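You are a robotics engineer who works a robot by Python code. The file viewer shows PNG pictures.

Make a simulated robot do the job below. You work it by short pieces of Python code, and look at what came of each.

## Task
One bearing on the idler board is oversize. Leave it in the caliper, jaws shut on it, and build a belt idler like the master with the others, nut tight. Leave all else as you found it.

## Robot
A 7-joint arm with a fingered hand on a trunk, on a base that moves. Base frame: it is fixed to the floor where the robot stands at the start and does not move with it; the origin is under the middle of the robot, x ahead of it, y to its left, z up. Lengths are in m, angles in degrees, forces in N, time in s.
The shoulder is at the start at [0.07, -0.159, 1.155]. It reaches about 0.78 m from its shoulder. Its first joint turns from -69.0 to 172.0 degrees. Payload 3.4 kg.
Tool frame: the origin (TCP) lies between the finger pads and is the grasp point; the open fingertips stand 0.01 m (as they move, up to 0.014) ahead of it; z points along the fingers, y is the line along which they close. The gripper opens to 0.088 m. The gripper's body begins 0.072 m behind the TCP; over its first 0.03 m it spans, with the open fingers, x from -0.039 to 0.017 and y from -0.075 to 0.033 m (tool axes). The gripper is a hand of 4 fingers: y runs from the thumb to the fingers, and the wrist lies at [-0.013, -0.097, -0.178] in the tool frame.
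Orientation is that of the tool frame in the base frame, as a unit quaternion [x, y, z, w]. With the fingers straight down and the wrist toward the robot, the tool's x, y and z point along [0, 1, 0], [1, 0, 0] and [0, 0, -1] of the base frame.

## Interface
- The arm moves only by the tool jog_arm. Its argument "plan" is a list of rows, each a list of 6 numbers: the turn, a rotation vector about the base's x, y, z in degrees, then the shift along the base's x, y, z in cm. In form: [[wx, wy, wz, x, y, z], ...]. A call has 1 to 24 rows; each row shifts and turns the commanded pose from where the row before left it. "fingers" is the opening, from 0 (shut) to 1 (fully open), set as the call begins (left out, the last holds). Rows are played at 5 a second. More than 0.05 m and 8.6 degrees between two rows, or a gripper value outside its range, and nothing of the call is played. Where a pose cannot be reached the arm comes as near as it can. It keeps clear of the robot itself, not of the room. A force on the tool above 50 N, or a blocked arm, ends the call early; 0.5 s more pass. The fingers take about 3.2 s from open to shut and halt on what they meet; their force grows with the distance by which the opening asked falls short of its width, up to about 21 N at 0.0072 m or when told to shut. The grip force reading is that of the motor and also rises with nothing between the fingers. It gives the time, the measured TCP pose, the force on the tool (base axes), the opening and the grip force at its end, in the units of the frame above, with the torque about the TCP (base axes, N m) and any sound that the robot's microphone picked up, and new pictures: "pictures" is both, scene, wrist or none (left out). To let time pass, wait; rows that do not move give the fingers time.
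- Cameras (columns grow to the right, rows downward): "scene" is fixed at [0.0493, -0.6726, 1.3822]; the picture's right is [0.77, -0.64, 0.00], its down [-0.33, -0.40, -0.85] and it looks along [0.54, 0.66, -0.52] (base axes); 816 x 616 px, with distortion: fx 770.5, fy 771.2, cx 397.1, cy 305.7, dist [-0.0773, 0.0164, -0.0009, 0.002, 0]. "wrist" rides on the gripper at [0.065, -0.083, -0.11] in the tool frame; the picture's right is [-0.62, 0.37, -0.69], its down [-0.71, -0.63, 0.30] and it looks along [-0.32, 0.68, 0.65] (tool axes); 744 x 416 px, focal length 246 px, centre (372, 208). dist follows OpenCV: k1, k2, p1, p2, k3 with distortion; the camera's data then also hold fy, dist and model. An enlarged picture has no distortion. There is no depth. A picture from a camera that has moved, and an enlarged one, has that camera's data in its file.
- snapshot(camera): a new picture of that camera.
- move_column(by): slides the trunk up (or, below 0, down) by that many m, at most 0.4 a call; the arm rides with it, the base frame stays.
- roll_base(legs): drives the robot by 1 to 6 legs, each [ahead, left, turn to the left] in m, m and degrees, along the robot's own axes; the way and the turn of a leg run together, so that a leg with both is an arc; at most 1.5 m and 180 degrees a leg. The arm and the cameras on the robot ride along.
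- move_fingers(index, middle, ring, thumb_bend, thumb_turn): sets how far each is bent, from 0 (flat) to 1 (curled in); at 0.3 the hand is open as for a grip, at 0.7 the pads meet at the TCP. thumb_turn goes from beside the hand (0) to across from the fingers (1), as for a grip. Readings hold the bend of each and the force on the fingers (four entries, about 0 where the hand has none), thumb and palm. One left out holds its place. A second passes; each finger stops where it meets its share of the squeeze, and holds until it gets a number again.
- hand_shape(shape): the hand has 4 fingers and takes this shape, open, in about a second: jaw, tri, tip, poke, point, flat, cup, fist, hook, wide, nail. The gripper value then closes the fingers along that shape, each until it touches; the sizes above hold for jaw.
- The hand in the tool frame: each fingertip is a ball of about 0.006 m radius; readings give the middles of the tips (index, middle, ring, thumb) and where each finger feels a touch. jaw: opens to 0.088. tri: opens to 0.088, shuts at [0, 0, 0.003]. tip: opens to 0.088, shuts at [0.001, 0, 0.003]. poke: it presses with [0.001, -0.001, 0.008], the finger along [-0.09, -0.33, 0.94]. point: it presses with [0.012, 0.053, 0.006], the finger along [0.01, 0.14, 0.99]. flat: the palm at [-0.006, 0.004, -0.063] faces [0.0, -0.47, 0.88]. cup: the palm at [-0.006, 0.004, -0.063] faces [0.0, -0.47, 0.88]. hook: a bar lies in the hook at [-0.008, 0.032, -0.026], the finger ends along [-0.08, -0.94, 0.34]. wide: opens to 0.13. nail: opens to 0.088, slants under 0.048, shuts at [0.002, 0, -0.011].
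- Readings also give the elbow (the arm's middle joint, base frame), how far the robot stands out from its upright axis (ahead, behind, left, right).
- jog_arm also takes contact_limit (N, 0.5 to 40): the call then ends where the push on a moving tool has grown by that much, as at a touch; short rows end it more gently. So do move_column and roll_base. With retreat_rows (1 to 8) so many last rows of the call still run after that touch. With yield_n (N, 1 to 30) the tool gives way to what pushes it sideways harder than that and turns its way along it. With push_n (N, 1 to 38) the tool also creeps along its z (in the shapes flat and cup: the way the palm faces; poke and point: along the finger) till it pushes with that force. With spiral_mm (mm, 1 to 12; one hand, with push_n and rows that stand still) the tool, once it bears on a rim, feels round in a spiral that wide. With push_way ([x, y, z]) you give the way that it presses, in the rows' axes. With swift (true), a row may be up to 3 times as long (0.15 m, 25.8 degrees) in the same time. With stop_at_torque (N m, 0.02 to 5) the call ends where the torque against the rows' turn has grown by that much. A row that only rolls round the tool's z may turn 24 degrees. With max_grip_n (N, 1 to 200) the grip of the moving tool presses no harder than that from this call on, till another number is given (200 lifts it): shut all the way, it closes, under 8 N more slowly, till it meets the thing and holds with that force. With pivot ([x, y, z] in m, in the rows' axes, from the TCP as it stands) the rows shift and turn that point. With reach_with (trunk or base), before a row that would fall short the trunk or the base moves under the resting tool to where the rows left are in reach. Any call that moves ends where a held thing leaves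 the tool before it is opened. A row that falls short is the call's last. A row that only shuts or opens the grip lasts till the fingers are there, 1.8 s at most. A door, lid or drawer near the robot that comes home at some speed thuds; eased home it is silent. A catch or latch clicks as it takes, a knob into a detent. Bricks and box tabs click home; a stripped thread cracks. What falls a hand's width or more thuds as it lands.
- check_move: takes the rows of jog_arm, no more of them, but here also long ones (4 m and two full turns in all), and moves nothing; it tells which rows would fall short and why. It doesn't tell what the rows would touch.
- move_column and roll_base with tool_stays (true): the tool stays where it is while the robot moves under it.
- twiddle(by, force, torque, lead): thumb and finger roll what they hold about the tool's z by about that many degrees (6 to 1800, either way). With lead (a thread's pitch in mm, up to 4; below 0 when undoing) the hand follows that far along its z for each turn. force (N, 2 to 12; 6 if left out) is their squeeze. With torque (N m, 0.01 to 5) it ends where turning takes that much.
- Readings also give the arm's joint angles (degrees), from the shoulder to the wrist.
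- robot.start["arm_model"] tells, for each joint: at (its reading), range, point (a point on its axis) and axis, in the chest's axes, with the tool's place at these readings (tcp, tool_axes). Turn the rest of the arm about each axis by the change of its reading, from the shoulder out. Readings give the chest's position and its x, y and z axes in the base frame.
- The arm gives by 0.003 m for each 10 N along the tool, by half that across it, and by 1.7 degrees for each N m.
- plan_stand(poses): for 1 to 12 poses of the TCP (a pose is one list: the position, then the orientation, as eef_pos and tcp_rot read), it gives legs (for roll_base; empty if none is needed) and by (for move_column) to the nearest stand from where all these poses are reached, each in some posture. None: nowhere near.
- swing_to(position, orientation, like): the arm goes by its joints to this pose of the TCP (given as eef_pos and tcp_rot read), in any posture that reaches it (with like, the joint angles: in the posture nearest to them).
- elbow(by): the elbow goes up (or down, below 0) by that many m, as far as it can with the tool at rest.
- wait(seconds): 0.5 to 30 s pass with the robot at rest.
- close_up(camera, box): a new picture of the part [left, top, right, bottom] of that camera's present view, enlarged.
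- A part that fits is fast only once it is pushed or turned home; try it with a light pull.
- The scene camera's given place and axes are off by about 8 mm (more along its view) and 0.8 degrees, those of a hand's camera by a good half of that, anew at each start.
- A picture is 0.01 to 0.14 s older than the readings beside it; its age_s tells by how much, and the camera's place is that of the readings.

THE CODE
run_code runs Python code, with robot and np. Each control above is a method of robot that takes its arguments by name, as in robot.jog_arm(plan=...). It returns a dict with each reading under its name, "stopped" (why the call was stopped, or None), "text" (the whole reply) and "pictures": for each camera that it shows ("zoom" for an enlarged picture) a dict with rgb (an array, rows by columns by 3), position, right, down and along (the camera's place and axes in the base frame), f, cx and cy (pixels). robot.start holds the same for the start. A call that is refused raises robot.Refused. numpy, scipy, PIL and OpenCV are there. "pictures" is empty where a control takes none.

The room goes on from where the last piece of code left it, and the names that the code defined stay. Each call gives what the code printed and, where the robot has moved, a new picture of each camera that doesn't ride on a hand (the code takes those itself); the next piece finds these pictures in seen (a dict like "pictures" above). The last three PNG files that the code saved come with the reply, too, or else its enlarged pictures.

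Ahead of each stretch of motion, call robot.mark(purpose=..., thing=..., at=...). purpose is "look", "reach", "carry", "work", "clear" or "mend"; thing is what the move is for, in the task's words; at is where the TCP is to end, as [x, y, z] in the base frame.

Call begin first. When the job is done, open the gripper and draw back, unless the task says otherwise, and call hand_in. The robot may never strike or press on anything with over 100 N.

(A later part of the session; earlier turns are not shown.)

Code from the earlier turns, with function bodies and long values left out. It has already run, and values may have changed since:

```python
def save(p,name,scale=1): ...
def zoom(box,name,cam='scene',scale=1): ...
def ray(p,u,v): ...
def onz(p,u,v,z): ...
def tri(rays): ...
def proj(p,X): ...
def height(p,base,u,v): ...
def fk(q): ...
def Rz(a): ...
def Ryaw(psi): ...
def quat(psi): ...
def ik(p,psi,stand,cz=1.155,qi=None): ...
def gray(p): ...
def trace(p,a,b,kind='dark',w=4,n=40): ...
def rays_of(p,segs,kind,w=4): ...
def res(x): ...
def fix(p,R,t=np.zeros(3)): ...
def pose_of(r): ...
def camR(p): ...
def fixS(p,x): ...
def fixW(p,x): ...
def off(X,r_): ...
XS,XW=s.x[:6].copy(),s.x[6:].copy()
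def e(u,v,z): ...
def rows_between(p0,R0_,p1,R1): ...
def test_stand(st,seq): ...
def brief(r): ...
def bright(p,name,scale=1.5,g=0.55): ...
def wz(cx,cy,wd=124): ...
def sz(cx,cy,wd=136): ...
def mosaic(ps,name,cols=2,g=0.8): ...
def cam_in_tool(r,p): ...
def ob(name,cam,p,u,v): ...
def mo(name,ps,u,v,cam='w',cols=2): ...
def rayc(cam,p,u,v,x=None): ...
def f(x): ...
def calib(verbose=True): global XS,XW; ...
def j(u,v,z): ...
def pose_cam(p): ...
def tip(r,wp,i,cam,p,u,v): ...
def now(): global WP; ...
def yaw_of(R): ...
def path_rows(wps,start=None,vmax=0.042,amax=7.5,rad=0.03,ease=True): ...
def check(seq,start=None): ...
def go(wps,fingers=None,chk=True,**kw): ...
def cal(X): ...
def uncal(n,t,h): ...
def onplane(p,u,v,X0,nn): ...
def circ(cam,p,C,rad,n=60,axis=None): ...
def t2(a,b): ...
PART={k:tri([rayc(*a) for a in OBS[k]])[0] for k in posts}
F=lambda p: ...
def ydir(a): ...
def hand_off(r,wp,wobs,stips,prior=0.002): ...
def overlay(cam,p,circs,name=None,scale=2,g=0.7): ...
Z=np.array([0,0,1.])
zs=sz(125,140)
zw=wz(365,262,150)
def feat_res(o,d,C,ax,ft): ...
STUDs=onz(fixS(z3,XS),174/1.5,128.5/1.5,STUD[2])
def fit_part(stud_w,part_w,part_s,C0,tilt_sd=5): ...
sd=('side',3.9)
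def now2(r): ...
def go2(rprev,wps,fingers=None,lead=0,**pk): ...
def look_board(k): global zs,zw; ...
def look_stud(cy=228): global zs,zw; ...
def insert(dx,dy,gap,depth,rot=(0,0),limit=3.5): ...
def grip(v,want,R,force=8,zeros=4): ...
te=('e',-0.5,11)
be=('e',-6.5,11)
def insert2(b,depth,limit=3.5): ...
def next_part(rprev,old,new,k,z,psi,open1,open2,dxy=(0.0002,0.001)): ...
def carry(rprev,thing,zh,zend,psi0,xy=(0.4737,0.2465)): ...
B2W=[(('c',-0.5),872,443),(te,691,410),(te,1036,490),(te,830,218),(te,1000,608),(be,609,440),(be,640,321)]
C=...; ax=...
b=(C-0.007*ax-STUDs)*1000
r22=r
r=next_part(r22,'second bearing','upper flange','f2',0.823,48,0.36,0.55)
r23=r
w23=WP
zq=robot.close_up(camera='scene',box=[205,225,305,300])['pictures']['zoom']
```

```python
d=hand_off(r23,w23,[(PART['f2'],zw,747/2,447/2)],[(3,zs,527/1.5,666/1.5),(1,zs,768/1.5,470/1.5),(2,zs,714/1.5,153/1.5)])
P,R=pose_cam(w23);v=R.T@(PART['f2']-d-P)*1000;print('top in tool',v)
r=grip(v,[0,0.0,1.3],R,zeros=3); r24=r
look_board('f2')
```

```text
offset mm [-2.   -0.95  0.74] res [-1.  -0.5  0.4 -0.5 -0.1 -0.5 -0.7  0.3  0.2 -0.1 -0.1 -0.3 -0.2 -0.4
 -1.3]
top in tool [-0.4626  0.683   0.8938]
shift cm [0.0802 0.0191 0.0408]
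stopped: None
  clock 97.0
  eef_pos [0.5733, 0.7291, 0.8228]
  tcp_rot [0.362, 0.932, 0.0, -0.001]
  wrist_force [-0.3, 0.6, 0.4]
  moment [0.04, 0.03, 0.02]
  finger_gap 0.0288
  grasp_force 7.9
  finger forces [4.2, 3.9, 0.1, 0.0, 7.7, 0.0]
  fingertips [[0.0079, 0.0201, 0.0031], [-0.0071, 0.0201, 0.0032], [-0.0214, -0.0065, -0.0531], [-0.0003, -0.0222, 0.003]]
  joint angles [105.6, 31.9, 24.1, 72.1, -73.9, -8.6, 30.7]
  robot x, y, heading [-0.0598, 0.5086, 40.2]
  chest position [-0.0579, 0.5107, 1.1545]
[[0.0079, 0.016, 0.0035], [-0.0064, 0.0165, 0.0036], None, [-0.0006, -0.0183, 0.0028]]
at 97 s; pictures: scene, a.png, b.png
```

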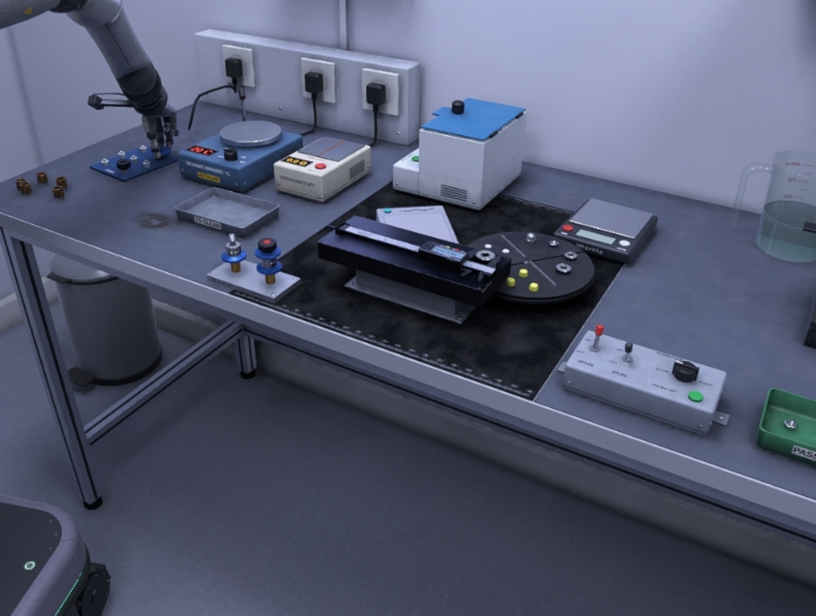

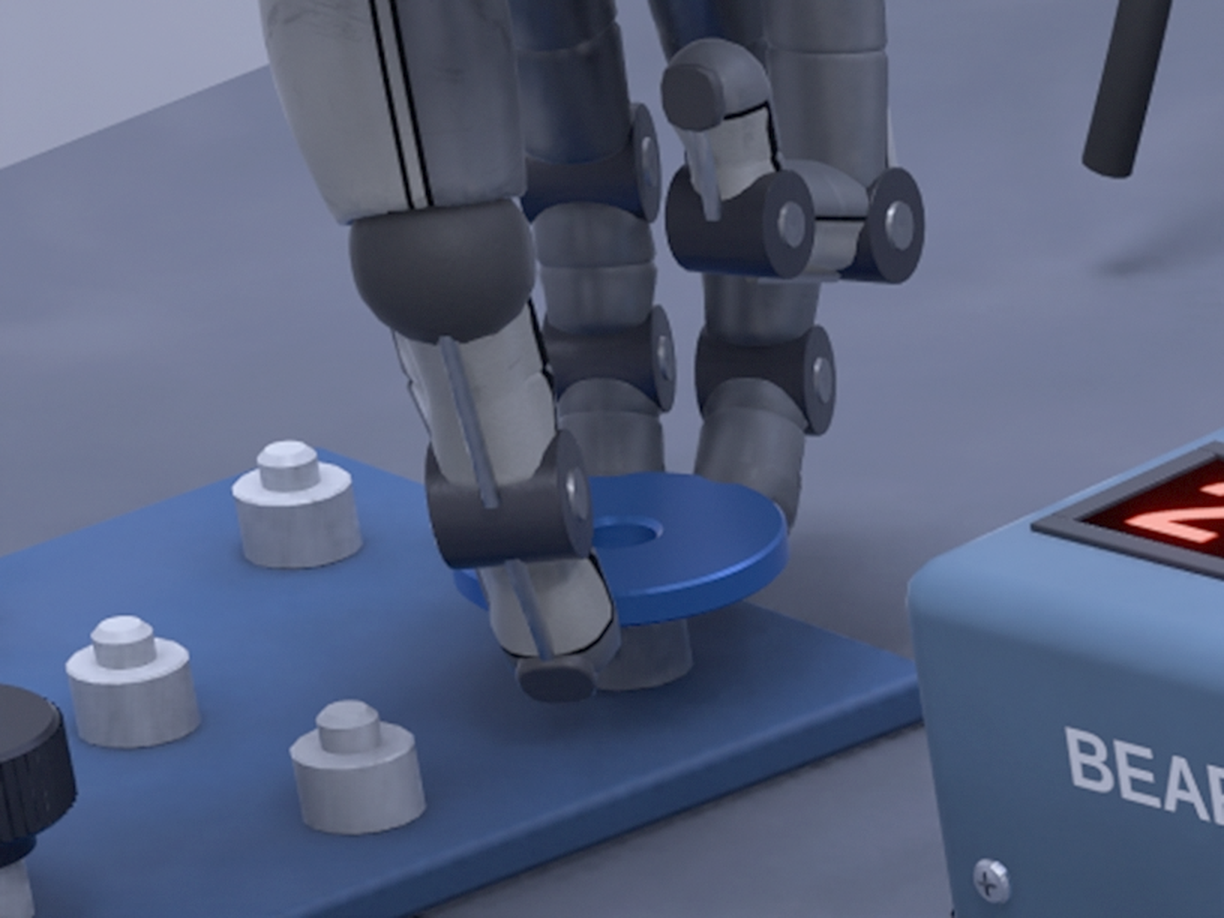

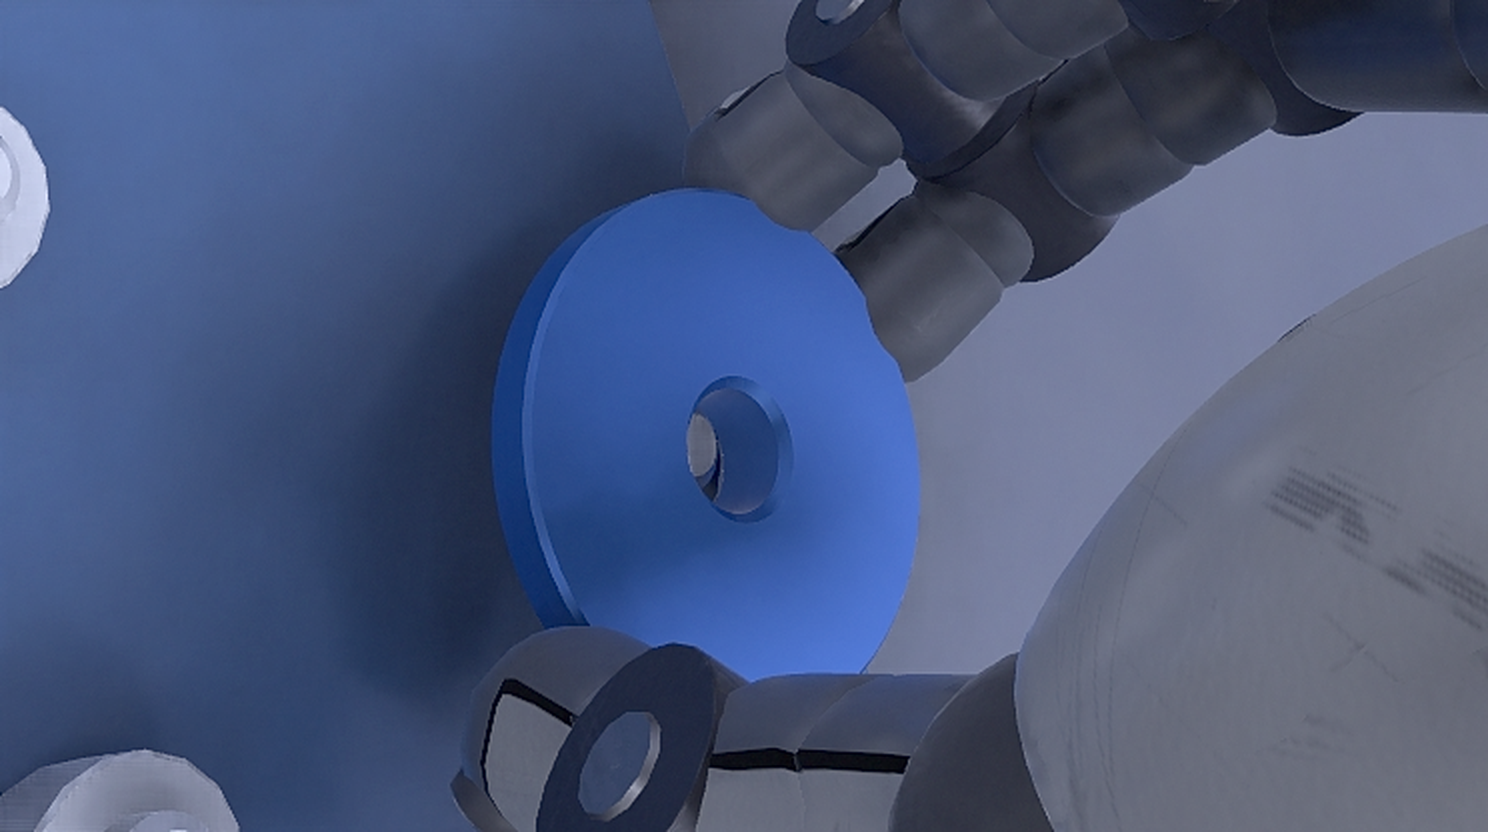

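```python
r=carry(r24,'upper flange',0.884,0.863,48,xy=(0.4742,0.2475)); r25=r
look_stud()
```

```text
stopped: None
  clock 101.0
  eef_pos [0.4734, 0.2475, 0.8837]
  tcp_rot [0.654, 0.756, 0.0, -0.003]
  wrist_force [0.1, 0.7, 0.8]
  moment [0.01, 0.03, 0.05]
  finger_gap 0.0291
  grasp_force 8.2
  finger forces [3.8, 3.9, 0.0, 0.0, 7.9, 0.0]
  fingertips [[0.0079, 0.0201, 0.0031], [-0.0071, 0.0201, 0.0032], [-0.021, -0.0035, -0.0547], [0.0003, -0.0231, 0.0029]]
  joint angles [147.9, 40.1, -67.8, 112.4, -71.4, 39.5, 42.3]
  robot x, y, heading [-0.0598, 0.5086, 40.2]
  chest position [-0.059, 0.5093, 1.1559]
17 rows; [0.4732 0.2479 0.8848] yaw 8.25 z axis [-0.0022  0.0033 -1.    ] err mm [-1.   0.4  0.8]
at 101 s; pictures: scene, a.png, b.png
```

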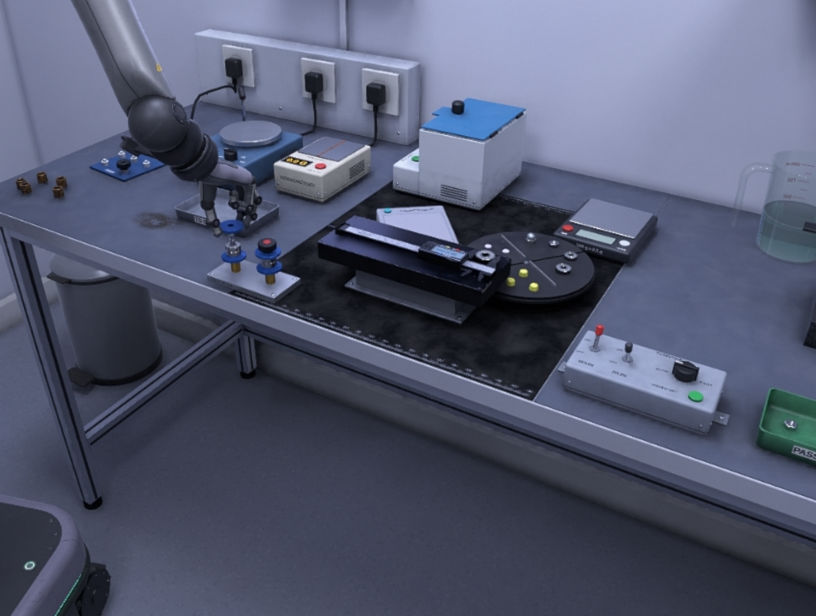

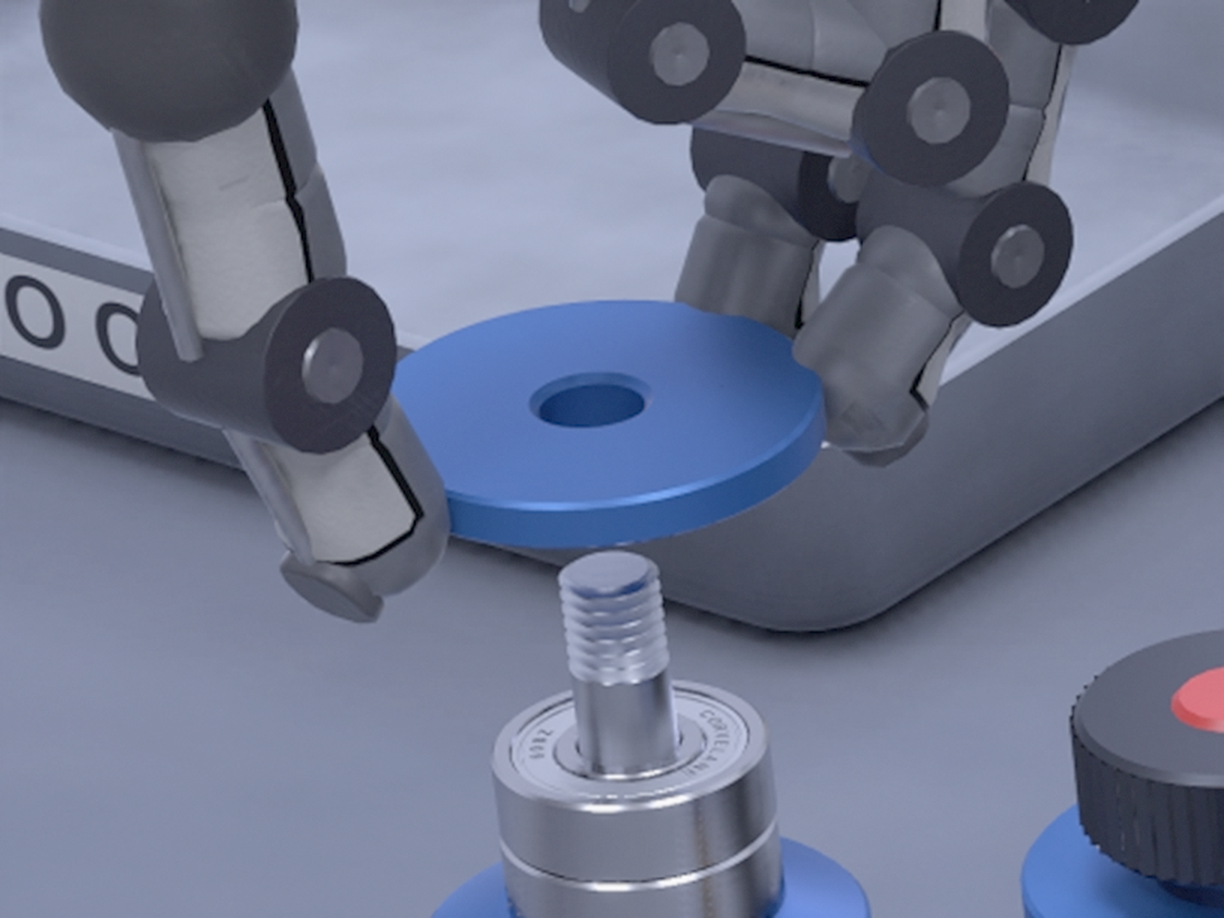

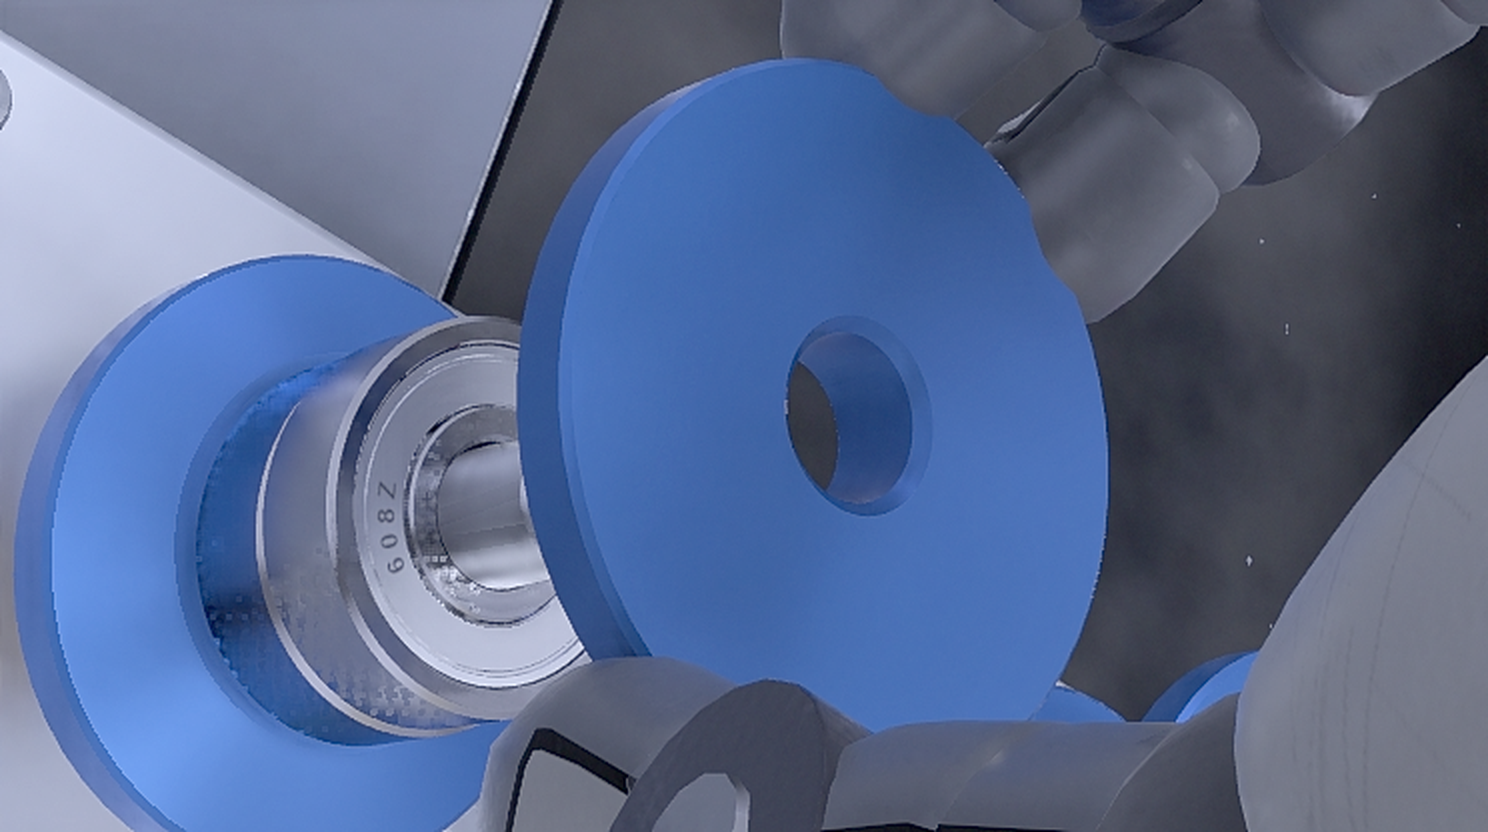

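```python
ft=('e',-0.4,18);fb=('e',-3.5,18)
F2W=[(('c',0),859.5,415),(ft,1109,470),(ft,800,58),(ft,559,400),(fb,517,395),(ft,1075,645)]
C,ax=fit_part([(sd,510,441),(sd,535,584),(('e',-15.5,11),325,505),(('e',-15.5,11),480,315),(('e',-15.5,11),490,721),(('e',-22.5,11),255,530),(('e',-15.3,3.9),436,510)],F2W,
 [(('c',0),590.5,400),(ft,575,510),(('e',0,17.6),610,300),(fb,570,549),(fb,760,503),(('side',18),825,415)],STUDs+0.013*Z,tilt_sd=10)
b=(C-0.007*ax-STUDs)*1000;print('bottom rel stud',b)
if np.hypot(b[0],b[1])<1.8 and np.hypot(ax[0],ax[1])<0.045:
    r=insert(-b[0],-b[1],b[2],14.8); r26=r
    look_stud(cy=240)
```

```text
res [-1.3  1.1  0.1  1.  -0.8 -0.2  1.5 -0.2 -0.5  0.1  0.8 -0.2 -0.4 -0.2
 -0.5  0.1 -0.2 -0.3 -0.8 -0.5  1.4 -0.  -0.4  0.2 -0.9 -0.5 -0.5 -0.5
 -0.2 -0.  -0. ]
cam off [ 0.4 -1.4 -0.7] [-0.11 -0.11 -0.04]
top rel stud mm [ 0.44  0.54 14.84] tilt deg (top toward x,y) [-0.01 -0.49]
bottom rel stud [0.4429 0.598  7.8419]
stopped: None
  clock 103.7
  eef_pos [0.4741, 0.248, 0.8604]
  tcp_rot [0.654, 0.756, 0.0, -0.003]
  wrist_force [-0.9, 0.1, 1.4]
  moment [0.02, 0.02, 0.0]
  finger_gap 0.0288
  grasp_force 7.8
  finger forces [3.8, 4.1, 0.0, 0.0, 8.0, 0.2]
  fingertips [[0.0079, 0.0201, 0.0031], [-0.0071, 0.0201, 0.0032], [-0.021, -0.0035, -0.0547], [0.0003, -0.0231, 0.0029]]
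  joint angles [145.6, 44.2, -65.1, 110.5, -67.8, 39.4, 38.0]
  robot x, y, heading [-0.0598, 0.5086, 40.2]
  chest position [-0.0591, 0.5092, 1.1559]
[0.4738 0.2471 0.8613]
at 104 s; pictures: scene, a.png, b.png
```

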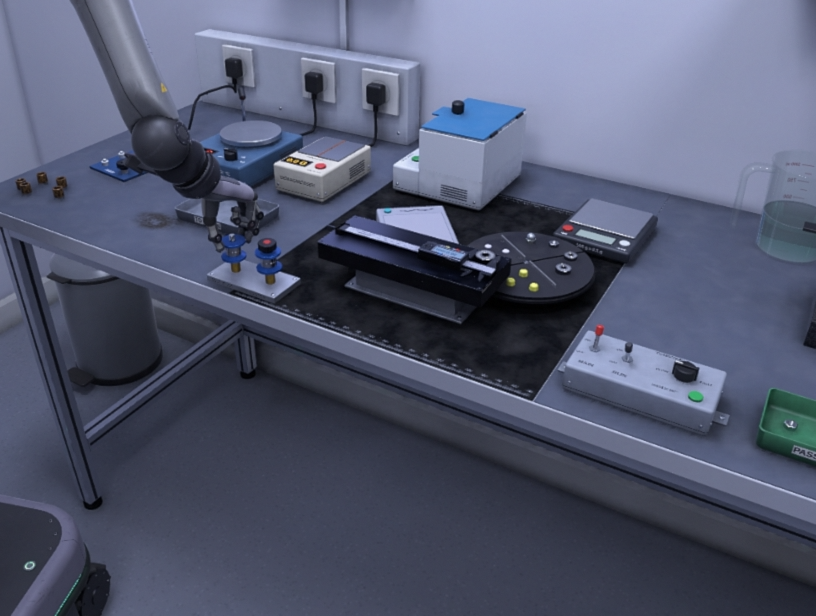

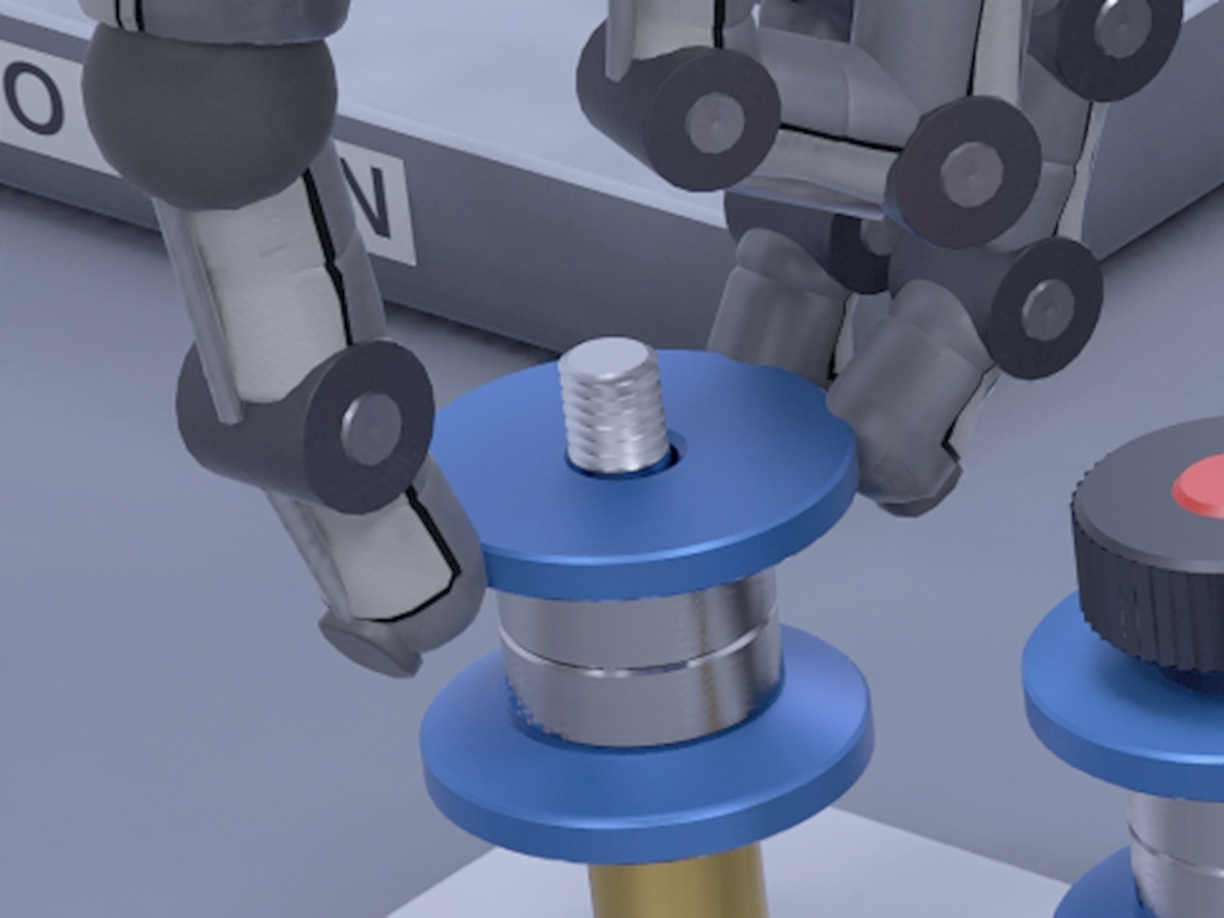

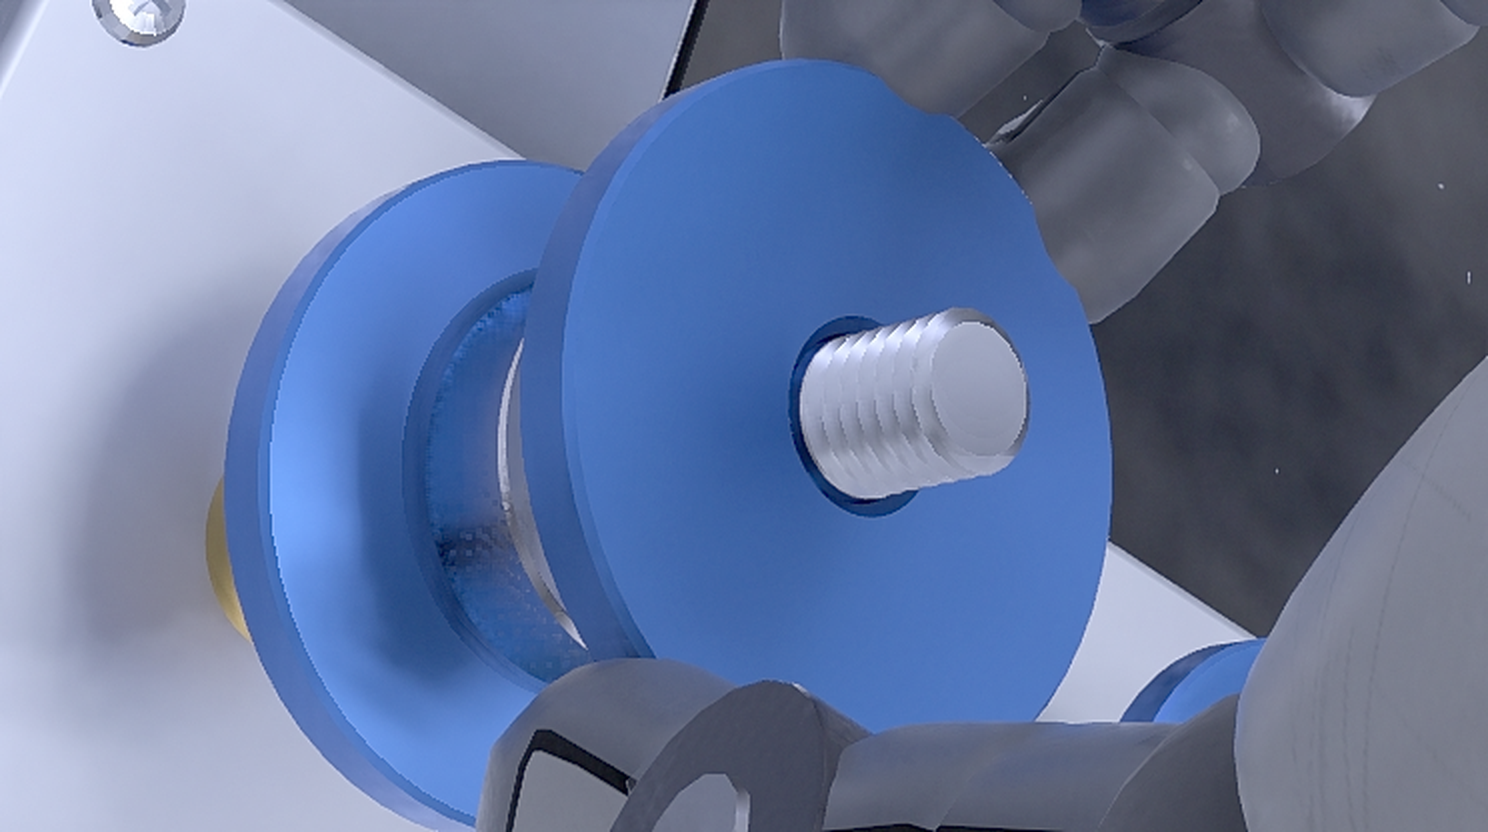

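```python
p,R=now2(r26)
robot.mark(purpose='clear',thing='upper flange',at=[float(p[0]),float(p[1])+0.01,0.915])
r=robot.jog_arm(plan=[[0]*6],fingers=0.47); print(r['finger_gap'],r['finger forces']); assert max(r['finger forces'])<0.8
r=go2(r,[([p[0],p[1],0.90],8),([p[0]+0.002,p[1]+0.025,0.918],10)],vmax=0.035,rad=0.012)
G=PART['nut']+[0.0008,0.001,0]; G[2]=0.8275
robot.mark(purpose='reach',thing='nut',at=G.tolist())
r=robot.hand_shape(shape='tip'); brief(r)
r=go2(r,[([0.485,0.52,0.91],22),([G[0],G[1],0.878],33),(G,33)],fingers=0.44,vmax=0.045,rad=[0.08,0.022]); r27=r; w27=WP
look_board('nut'); print(proj(fixW(zw,XW),PART['nut'])*2)
zq=robot.close_up(camera='scene',box=[205,225,305,300])['pictures']['zoom'];bright(zq,'c.png',1,0.7)
```

```text
0.0411 [0.1, 0.0, 0.1, 0.1, 0.0, 0.0]
stopped: None
  clock 106.4
  eef_pos [0.4749, 0.2715, 0.9169]
  tcp_rot [0.643, 0.766, 0.0, 0.001]
  wrist_force [1.5, 0.0, 0.0]
  moment [-0.02, -0.04, 0.01]
  finger_gap 0.0406
  grasp_force 0.0
  finger forces [0.0, 0.1, 0.0, 0.0, 0.1, 0.1]
  fingertips [[0.008, 0.0253, 0.0031], [-0.0071, 0.0261, 0.0032], [-0.0217, -0.0064, -0.0455], [0.0003, -0.0275, 0.0033]]
  joint angles [150.8, 32.7, -68.0, 116.8, -74.4, 38.3, 45.8]
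  robot x, y, heading [-0.0598, 0.5086, 40.2]
  chest position [-0.059, 0.5094, 1.1557]
4 rows; [0.4755 0.272  0.9177] yaw 9.92 z axis [ 0.0015 -0.0019 -1.    ] err mm [-0.3 -0.1 -0.3]
stopped: None
  clock 107.3
  eef_pos [0.475, 0.2714, 0.917]
  tcp_rot [0.643, 0.766, 0.001, 0.002]
  wrist_force [-0.4, 0.1, -0.1]
  moment [-0.01, 0.0, 0.0]
  finger_gap 0.0773
  grasp_force 0.1
  finger forces [0.0, 0.1, 0.1, 0.0, 0.0, 0.0]
  fingertips [[0.0014, 0.0489, 0.002], [-0.0068, -0.0038, -0.0351], [-0.0217, -0.0064, -0.0455], [-0.0002, -0.0488, 0.001]]
  joint angles [150.8, 32.8, -68.0, 116.8, -74.4, 38.3, 45.8]
  robot x, y, heading [-0.0598, 0.5086, 40.2]
  chest position [-0.059, 0.5093, 1.1557]
stopped: None
  clock 111.7
  eef_pos [0.4885, 0.7097, 0.8252]
  tcp_rot [0.477, 0.879, -0.003, 0.0]
  wrist_force [-0.5, 0.2, 0.2]
  moment [0.0, -0.01, 0.01]
  finger_gap 0.039
  grasp_force 0.1
  finger forces [0.0, 0.0, 0.0, 0.0, 0.1, 0.1]
  fingertips [[-0.0002, 0.0253, 0.0039], [-0.0079, -0.0031, -0.0387], [-0.0217, -0.0064, -0.0455], [0.0005, -0.0262, 0.0029]]
  joint angles [117.7, -9.0, -15.1, 100.1, -27.6, 20.4, 42.7]
  robot x, y, heading [-0.0598, 0.5086, 40.2]
  chest position [-0.0596, 0.5109, 1.1555]
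14 rows; [0.4885 0.7097 0.8267] yaw 32.98 z axis [-0.0011 -0.0057 -1.    ] err mm [ 0.7  2.  -0.8]
[769.4164 493.3148]
at 112 s; pictures: scene, a.png, b.png, c.png
```

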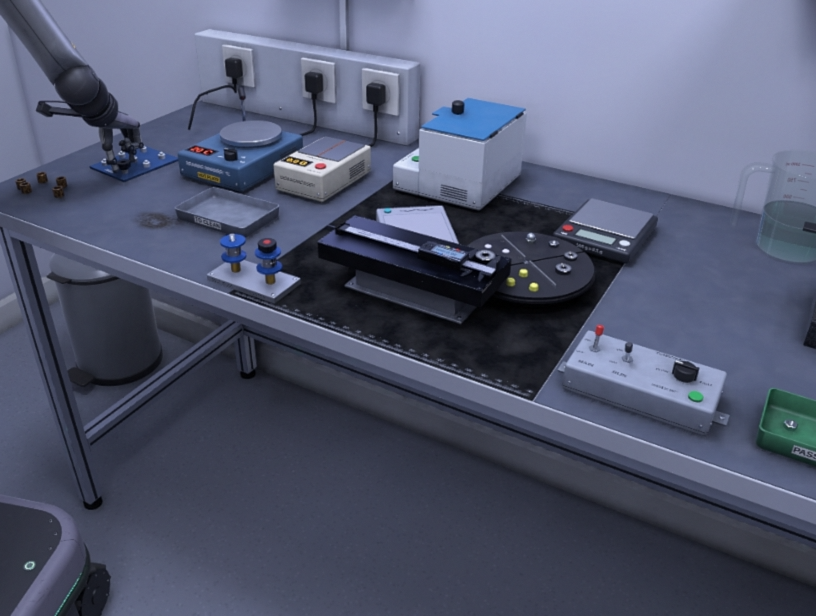

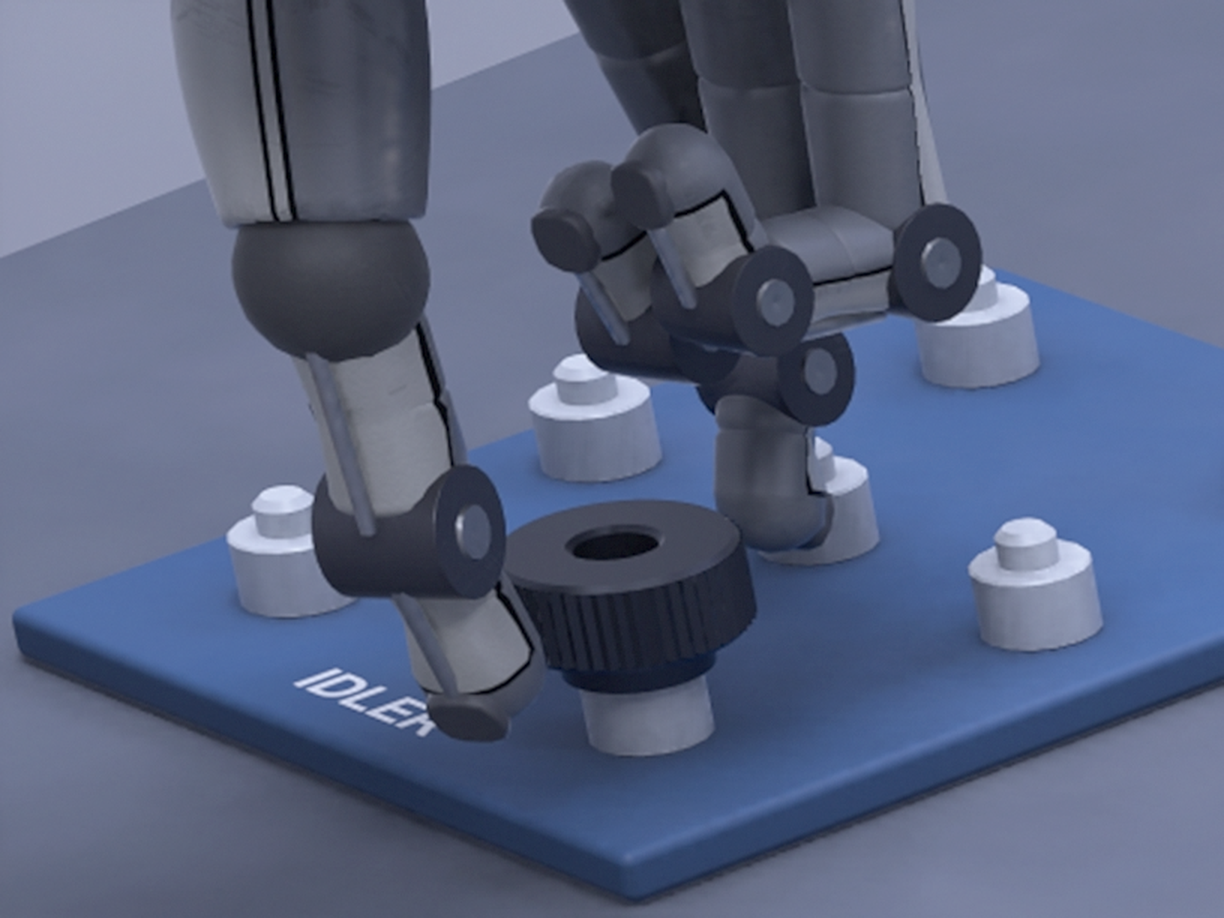

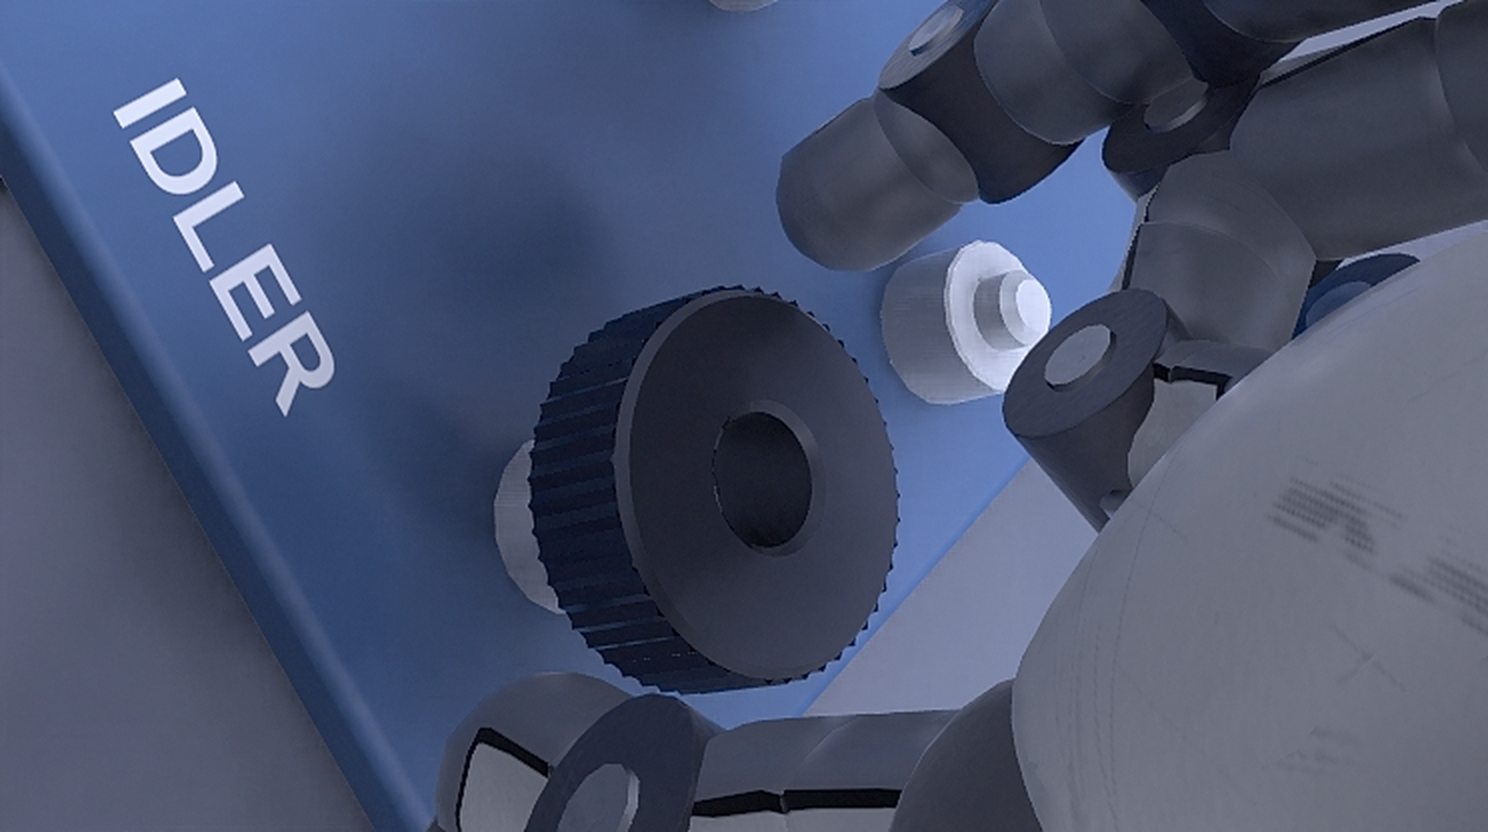

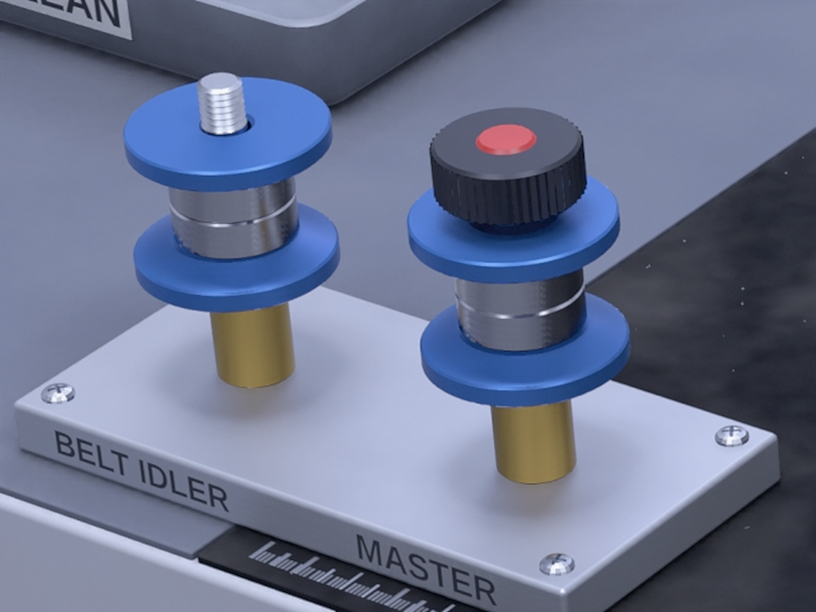

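```python
Xn=onz(fixS(zs,XS),615/1.5,542/1.5,PART['nut'][2]); print(Xn,PART['nut'])
d=hand_off(r27,w27,[(Xn,zw,770/2,478/2)],[(3,zs,481/1.5,668/1.5),(0,zs,768/1.5,499/1.5),(2,zs,676/1.5,178/1.5)])
P,R=pose_cam(w27);v=R.T@(Xn-d-P)*1000;print('top in tool',v)
r=grip(v,[0.3,-0.5,-1.7],R,zeros=4); r28=r
look_board('nut')
```

```text
[0.4868 0.7064 0.8298] [0.487  0.7067 0.8298]
offset mm [-0.78 -1.08  0.48] res [-0.4 -0.5  0.2 -0.7 -0.1 -0.7 -1.3  0.5  0.2 -0.  -0.2 -0.5 -0.3 -0.4
 -1.4]
top in tool [-1.2658 -1.9809 -2.11  ]
shift cm [-0.0392 -0.2117  0.0423]
stopped: None
  clock 113.3
  eef_pos [0.4884, 0.7071, 0.828]
  tcp_rot [0.477, 0.879, -0.003, 0.0]
  wrist_force [0.4, 0.5, 0.0]
  moment [0.01, 0.0, -0.01]
  finger_gap 0.0228
  grasp_force 7.8
  finger forces [6.7, 0.0, 0.0, 0.0, 6.9, 0.0]
  fingertips [[0.0008, 0.0146, 0.0025], [-0.0075, -0.0023, -0.044], [-0.0212, -0.0061, -0.05], [0.0004, -0.018, 0.0019]]
  joint angles [118.0, -8.9, -15.2, 100.7, -27.6, 20.7, 42.6]
  robot x, y, heading [-0.0598, 0.5086, 40.2]
  chest position [-0.0595, 0.5109, 1.1555]
[[0.0012, 0.012, 0.0025], None, None, [0.001, -0.0142, 0.002]]
at 113 s; pictures: scene, a.png, b.png
```

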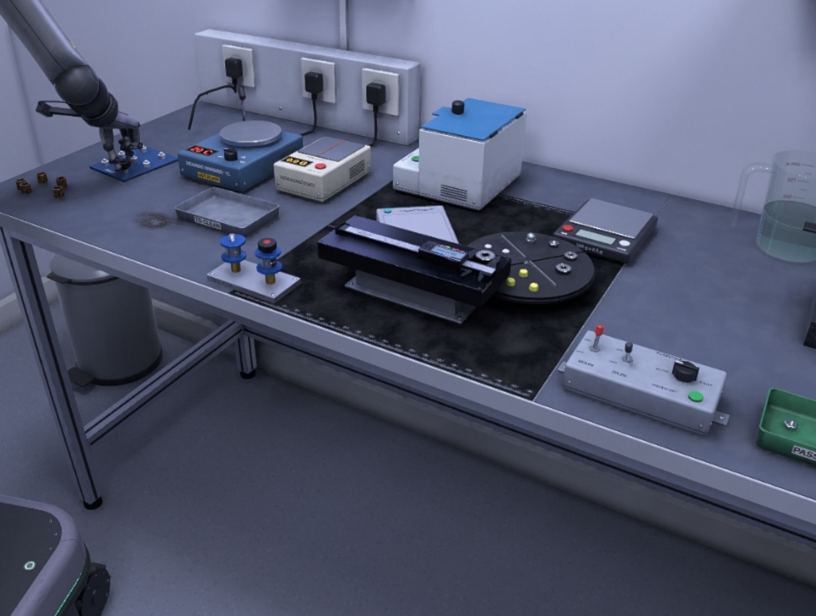

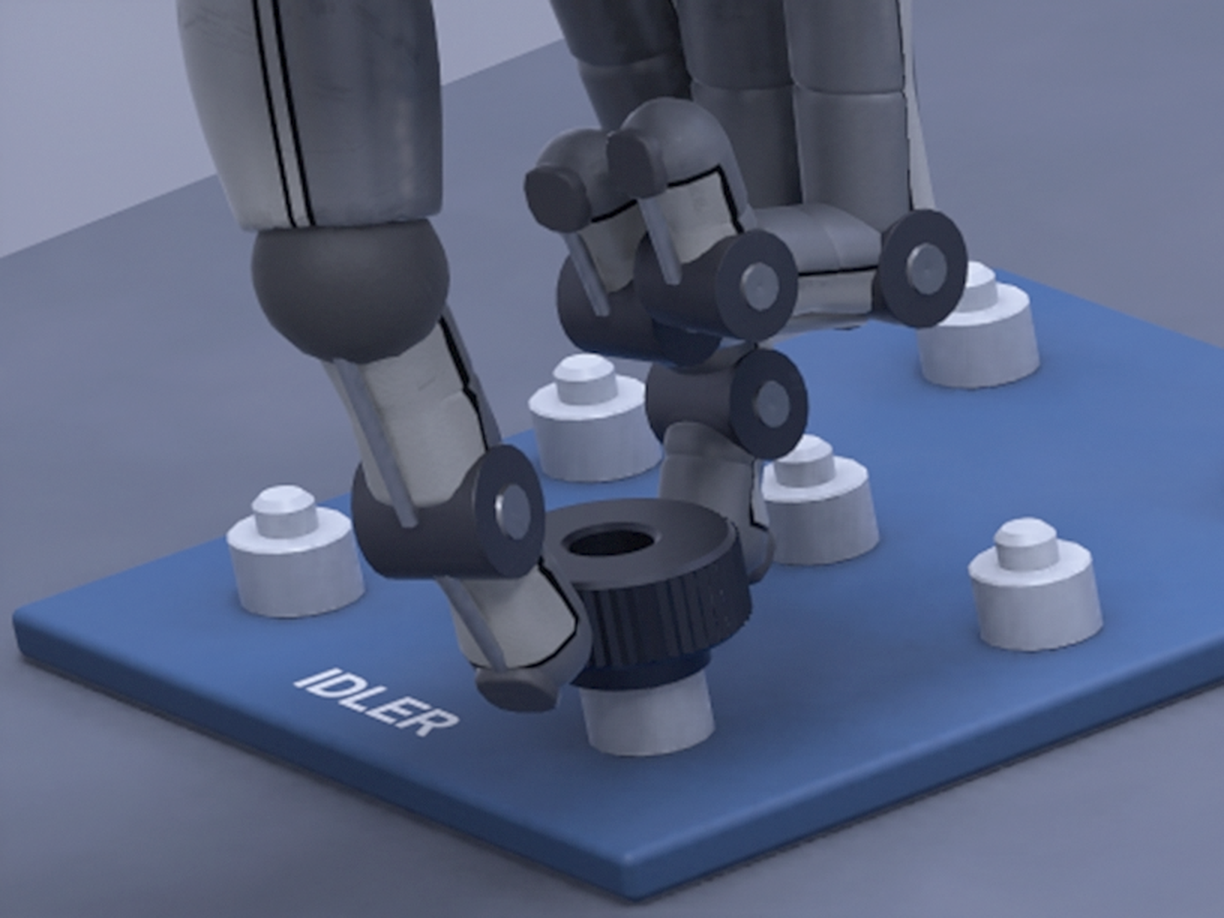

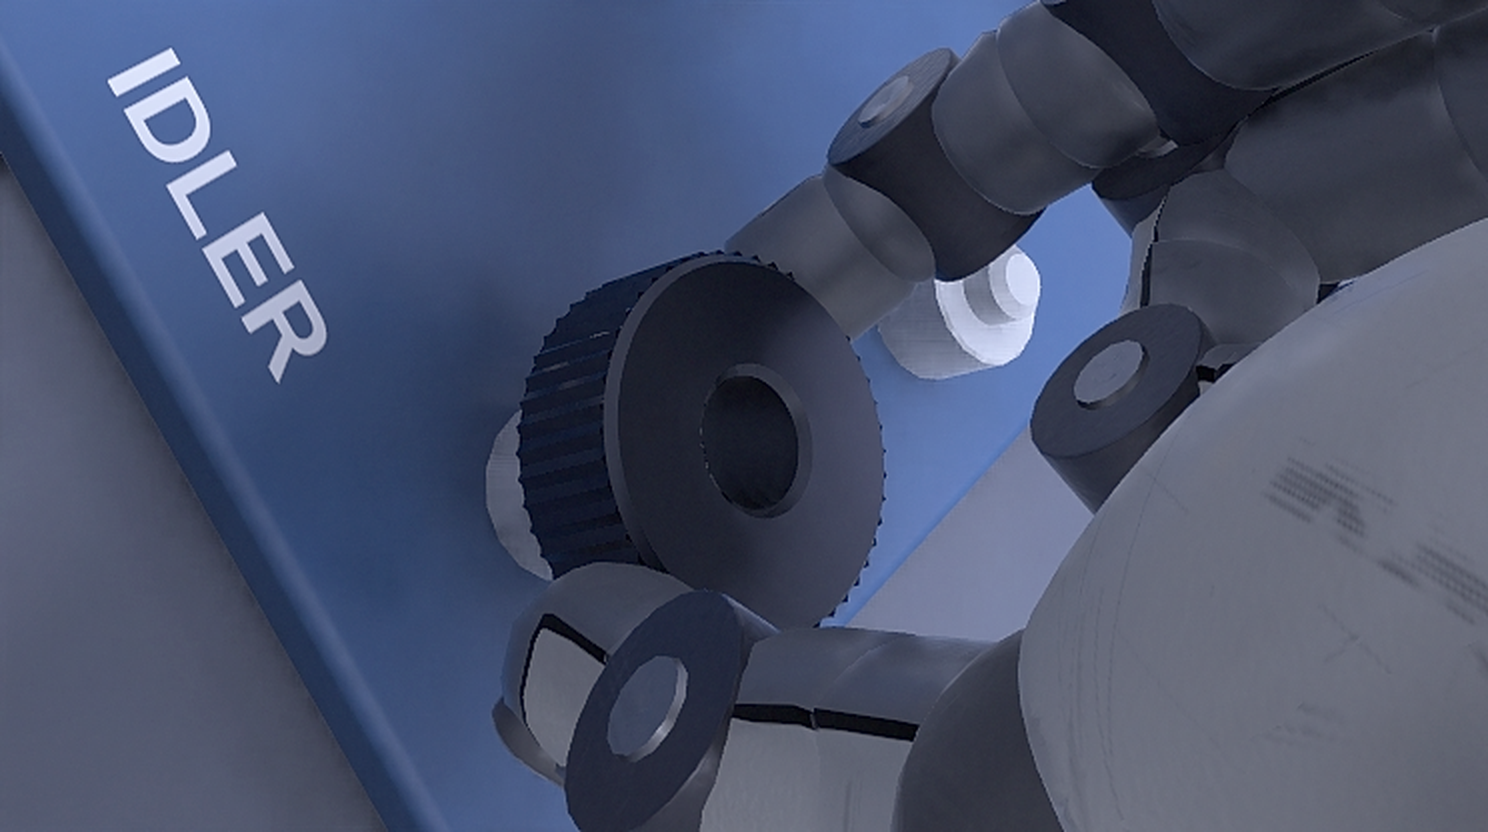

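```python
r=carry(r28,'nut',0.8875,0.879,33,xy=(0.4742,0.247)); r29=r
look_stud()
```

```text
stopped: None
  clock 116.8
  eef_pos [0.4742, 0.2453, 0.8867]
  tcp_rot [0.655, 0.755, 0.001, 0.002]
  wrist_force [0.9, -0.5, -0.4]
  moment [-0.02, 0.0, 0.0]
  finger_gap 0.0216
  grasp_force 7.7
  finger forces [6.9, 0.0, 0.1, 0.0, 6.9, 0.0]
  fingertips [[0.0008, 0.0146, 0.0025], [-0.0072, -0.0021, -0.0489], [-0.0229, -0.004, -0.0553], [0.0024, -0.0184, 0.0031]]
  joint angles [147.3, 39.6, -68.3, 112.6, -71.1, 40.5, 42.5]
  robot x, y, heading [-0.0598, 0.5086, 40.2]
  chest position [-0.0595, 0.5102, 1.1556]
15 rows; [0.4739 0.2453 0.8874] yaw 8.08 z axis [ 0.0046 -0.0018 -1.    ] err mm [-0.3 -1.7 -0.1]
at 117 s; pictures: scene, a.png, b.png
```

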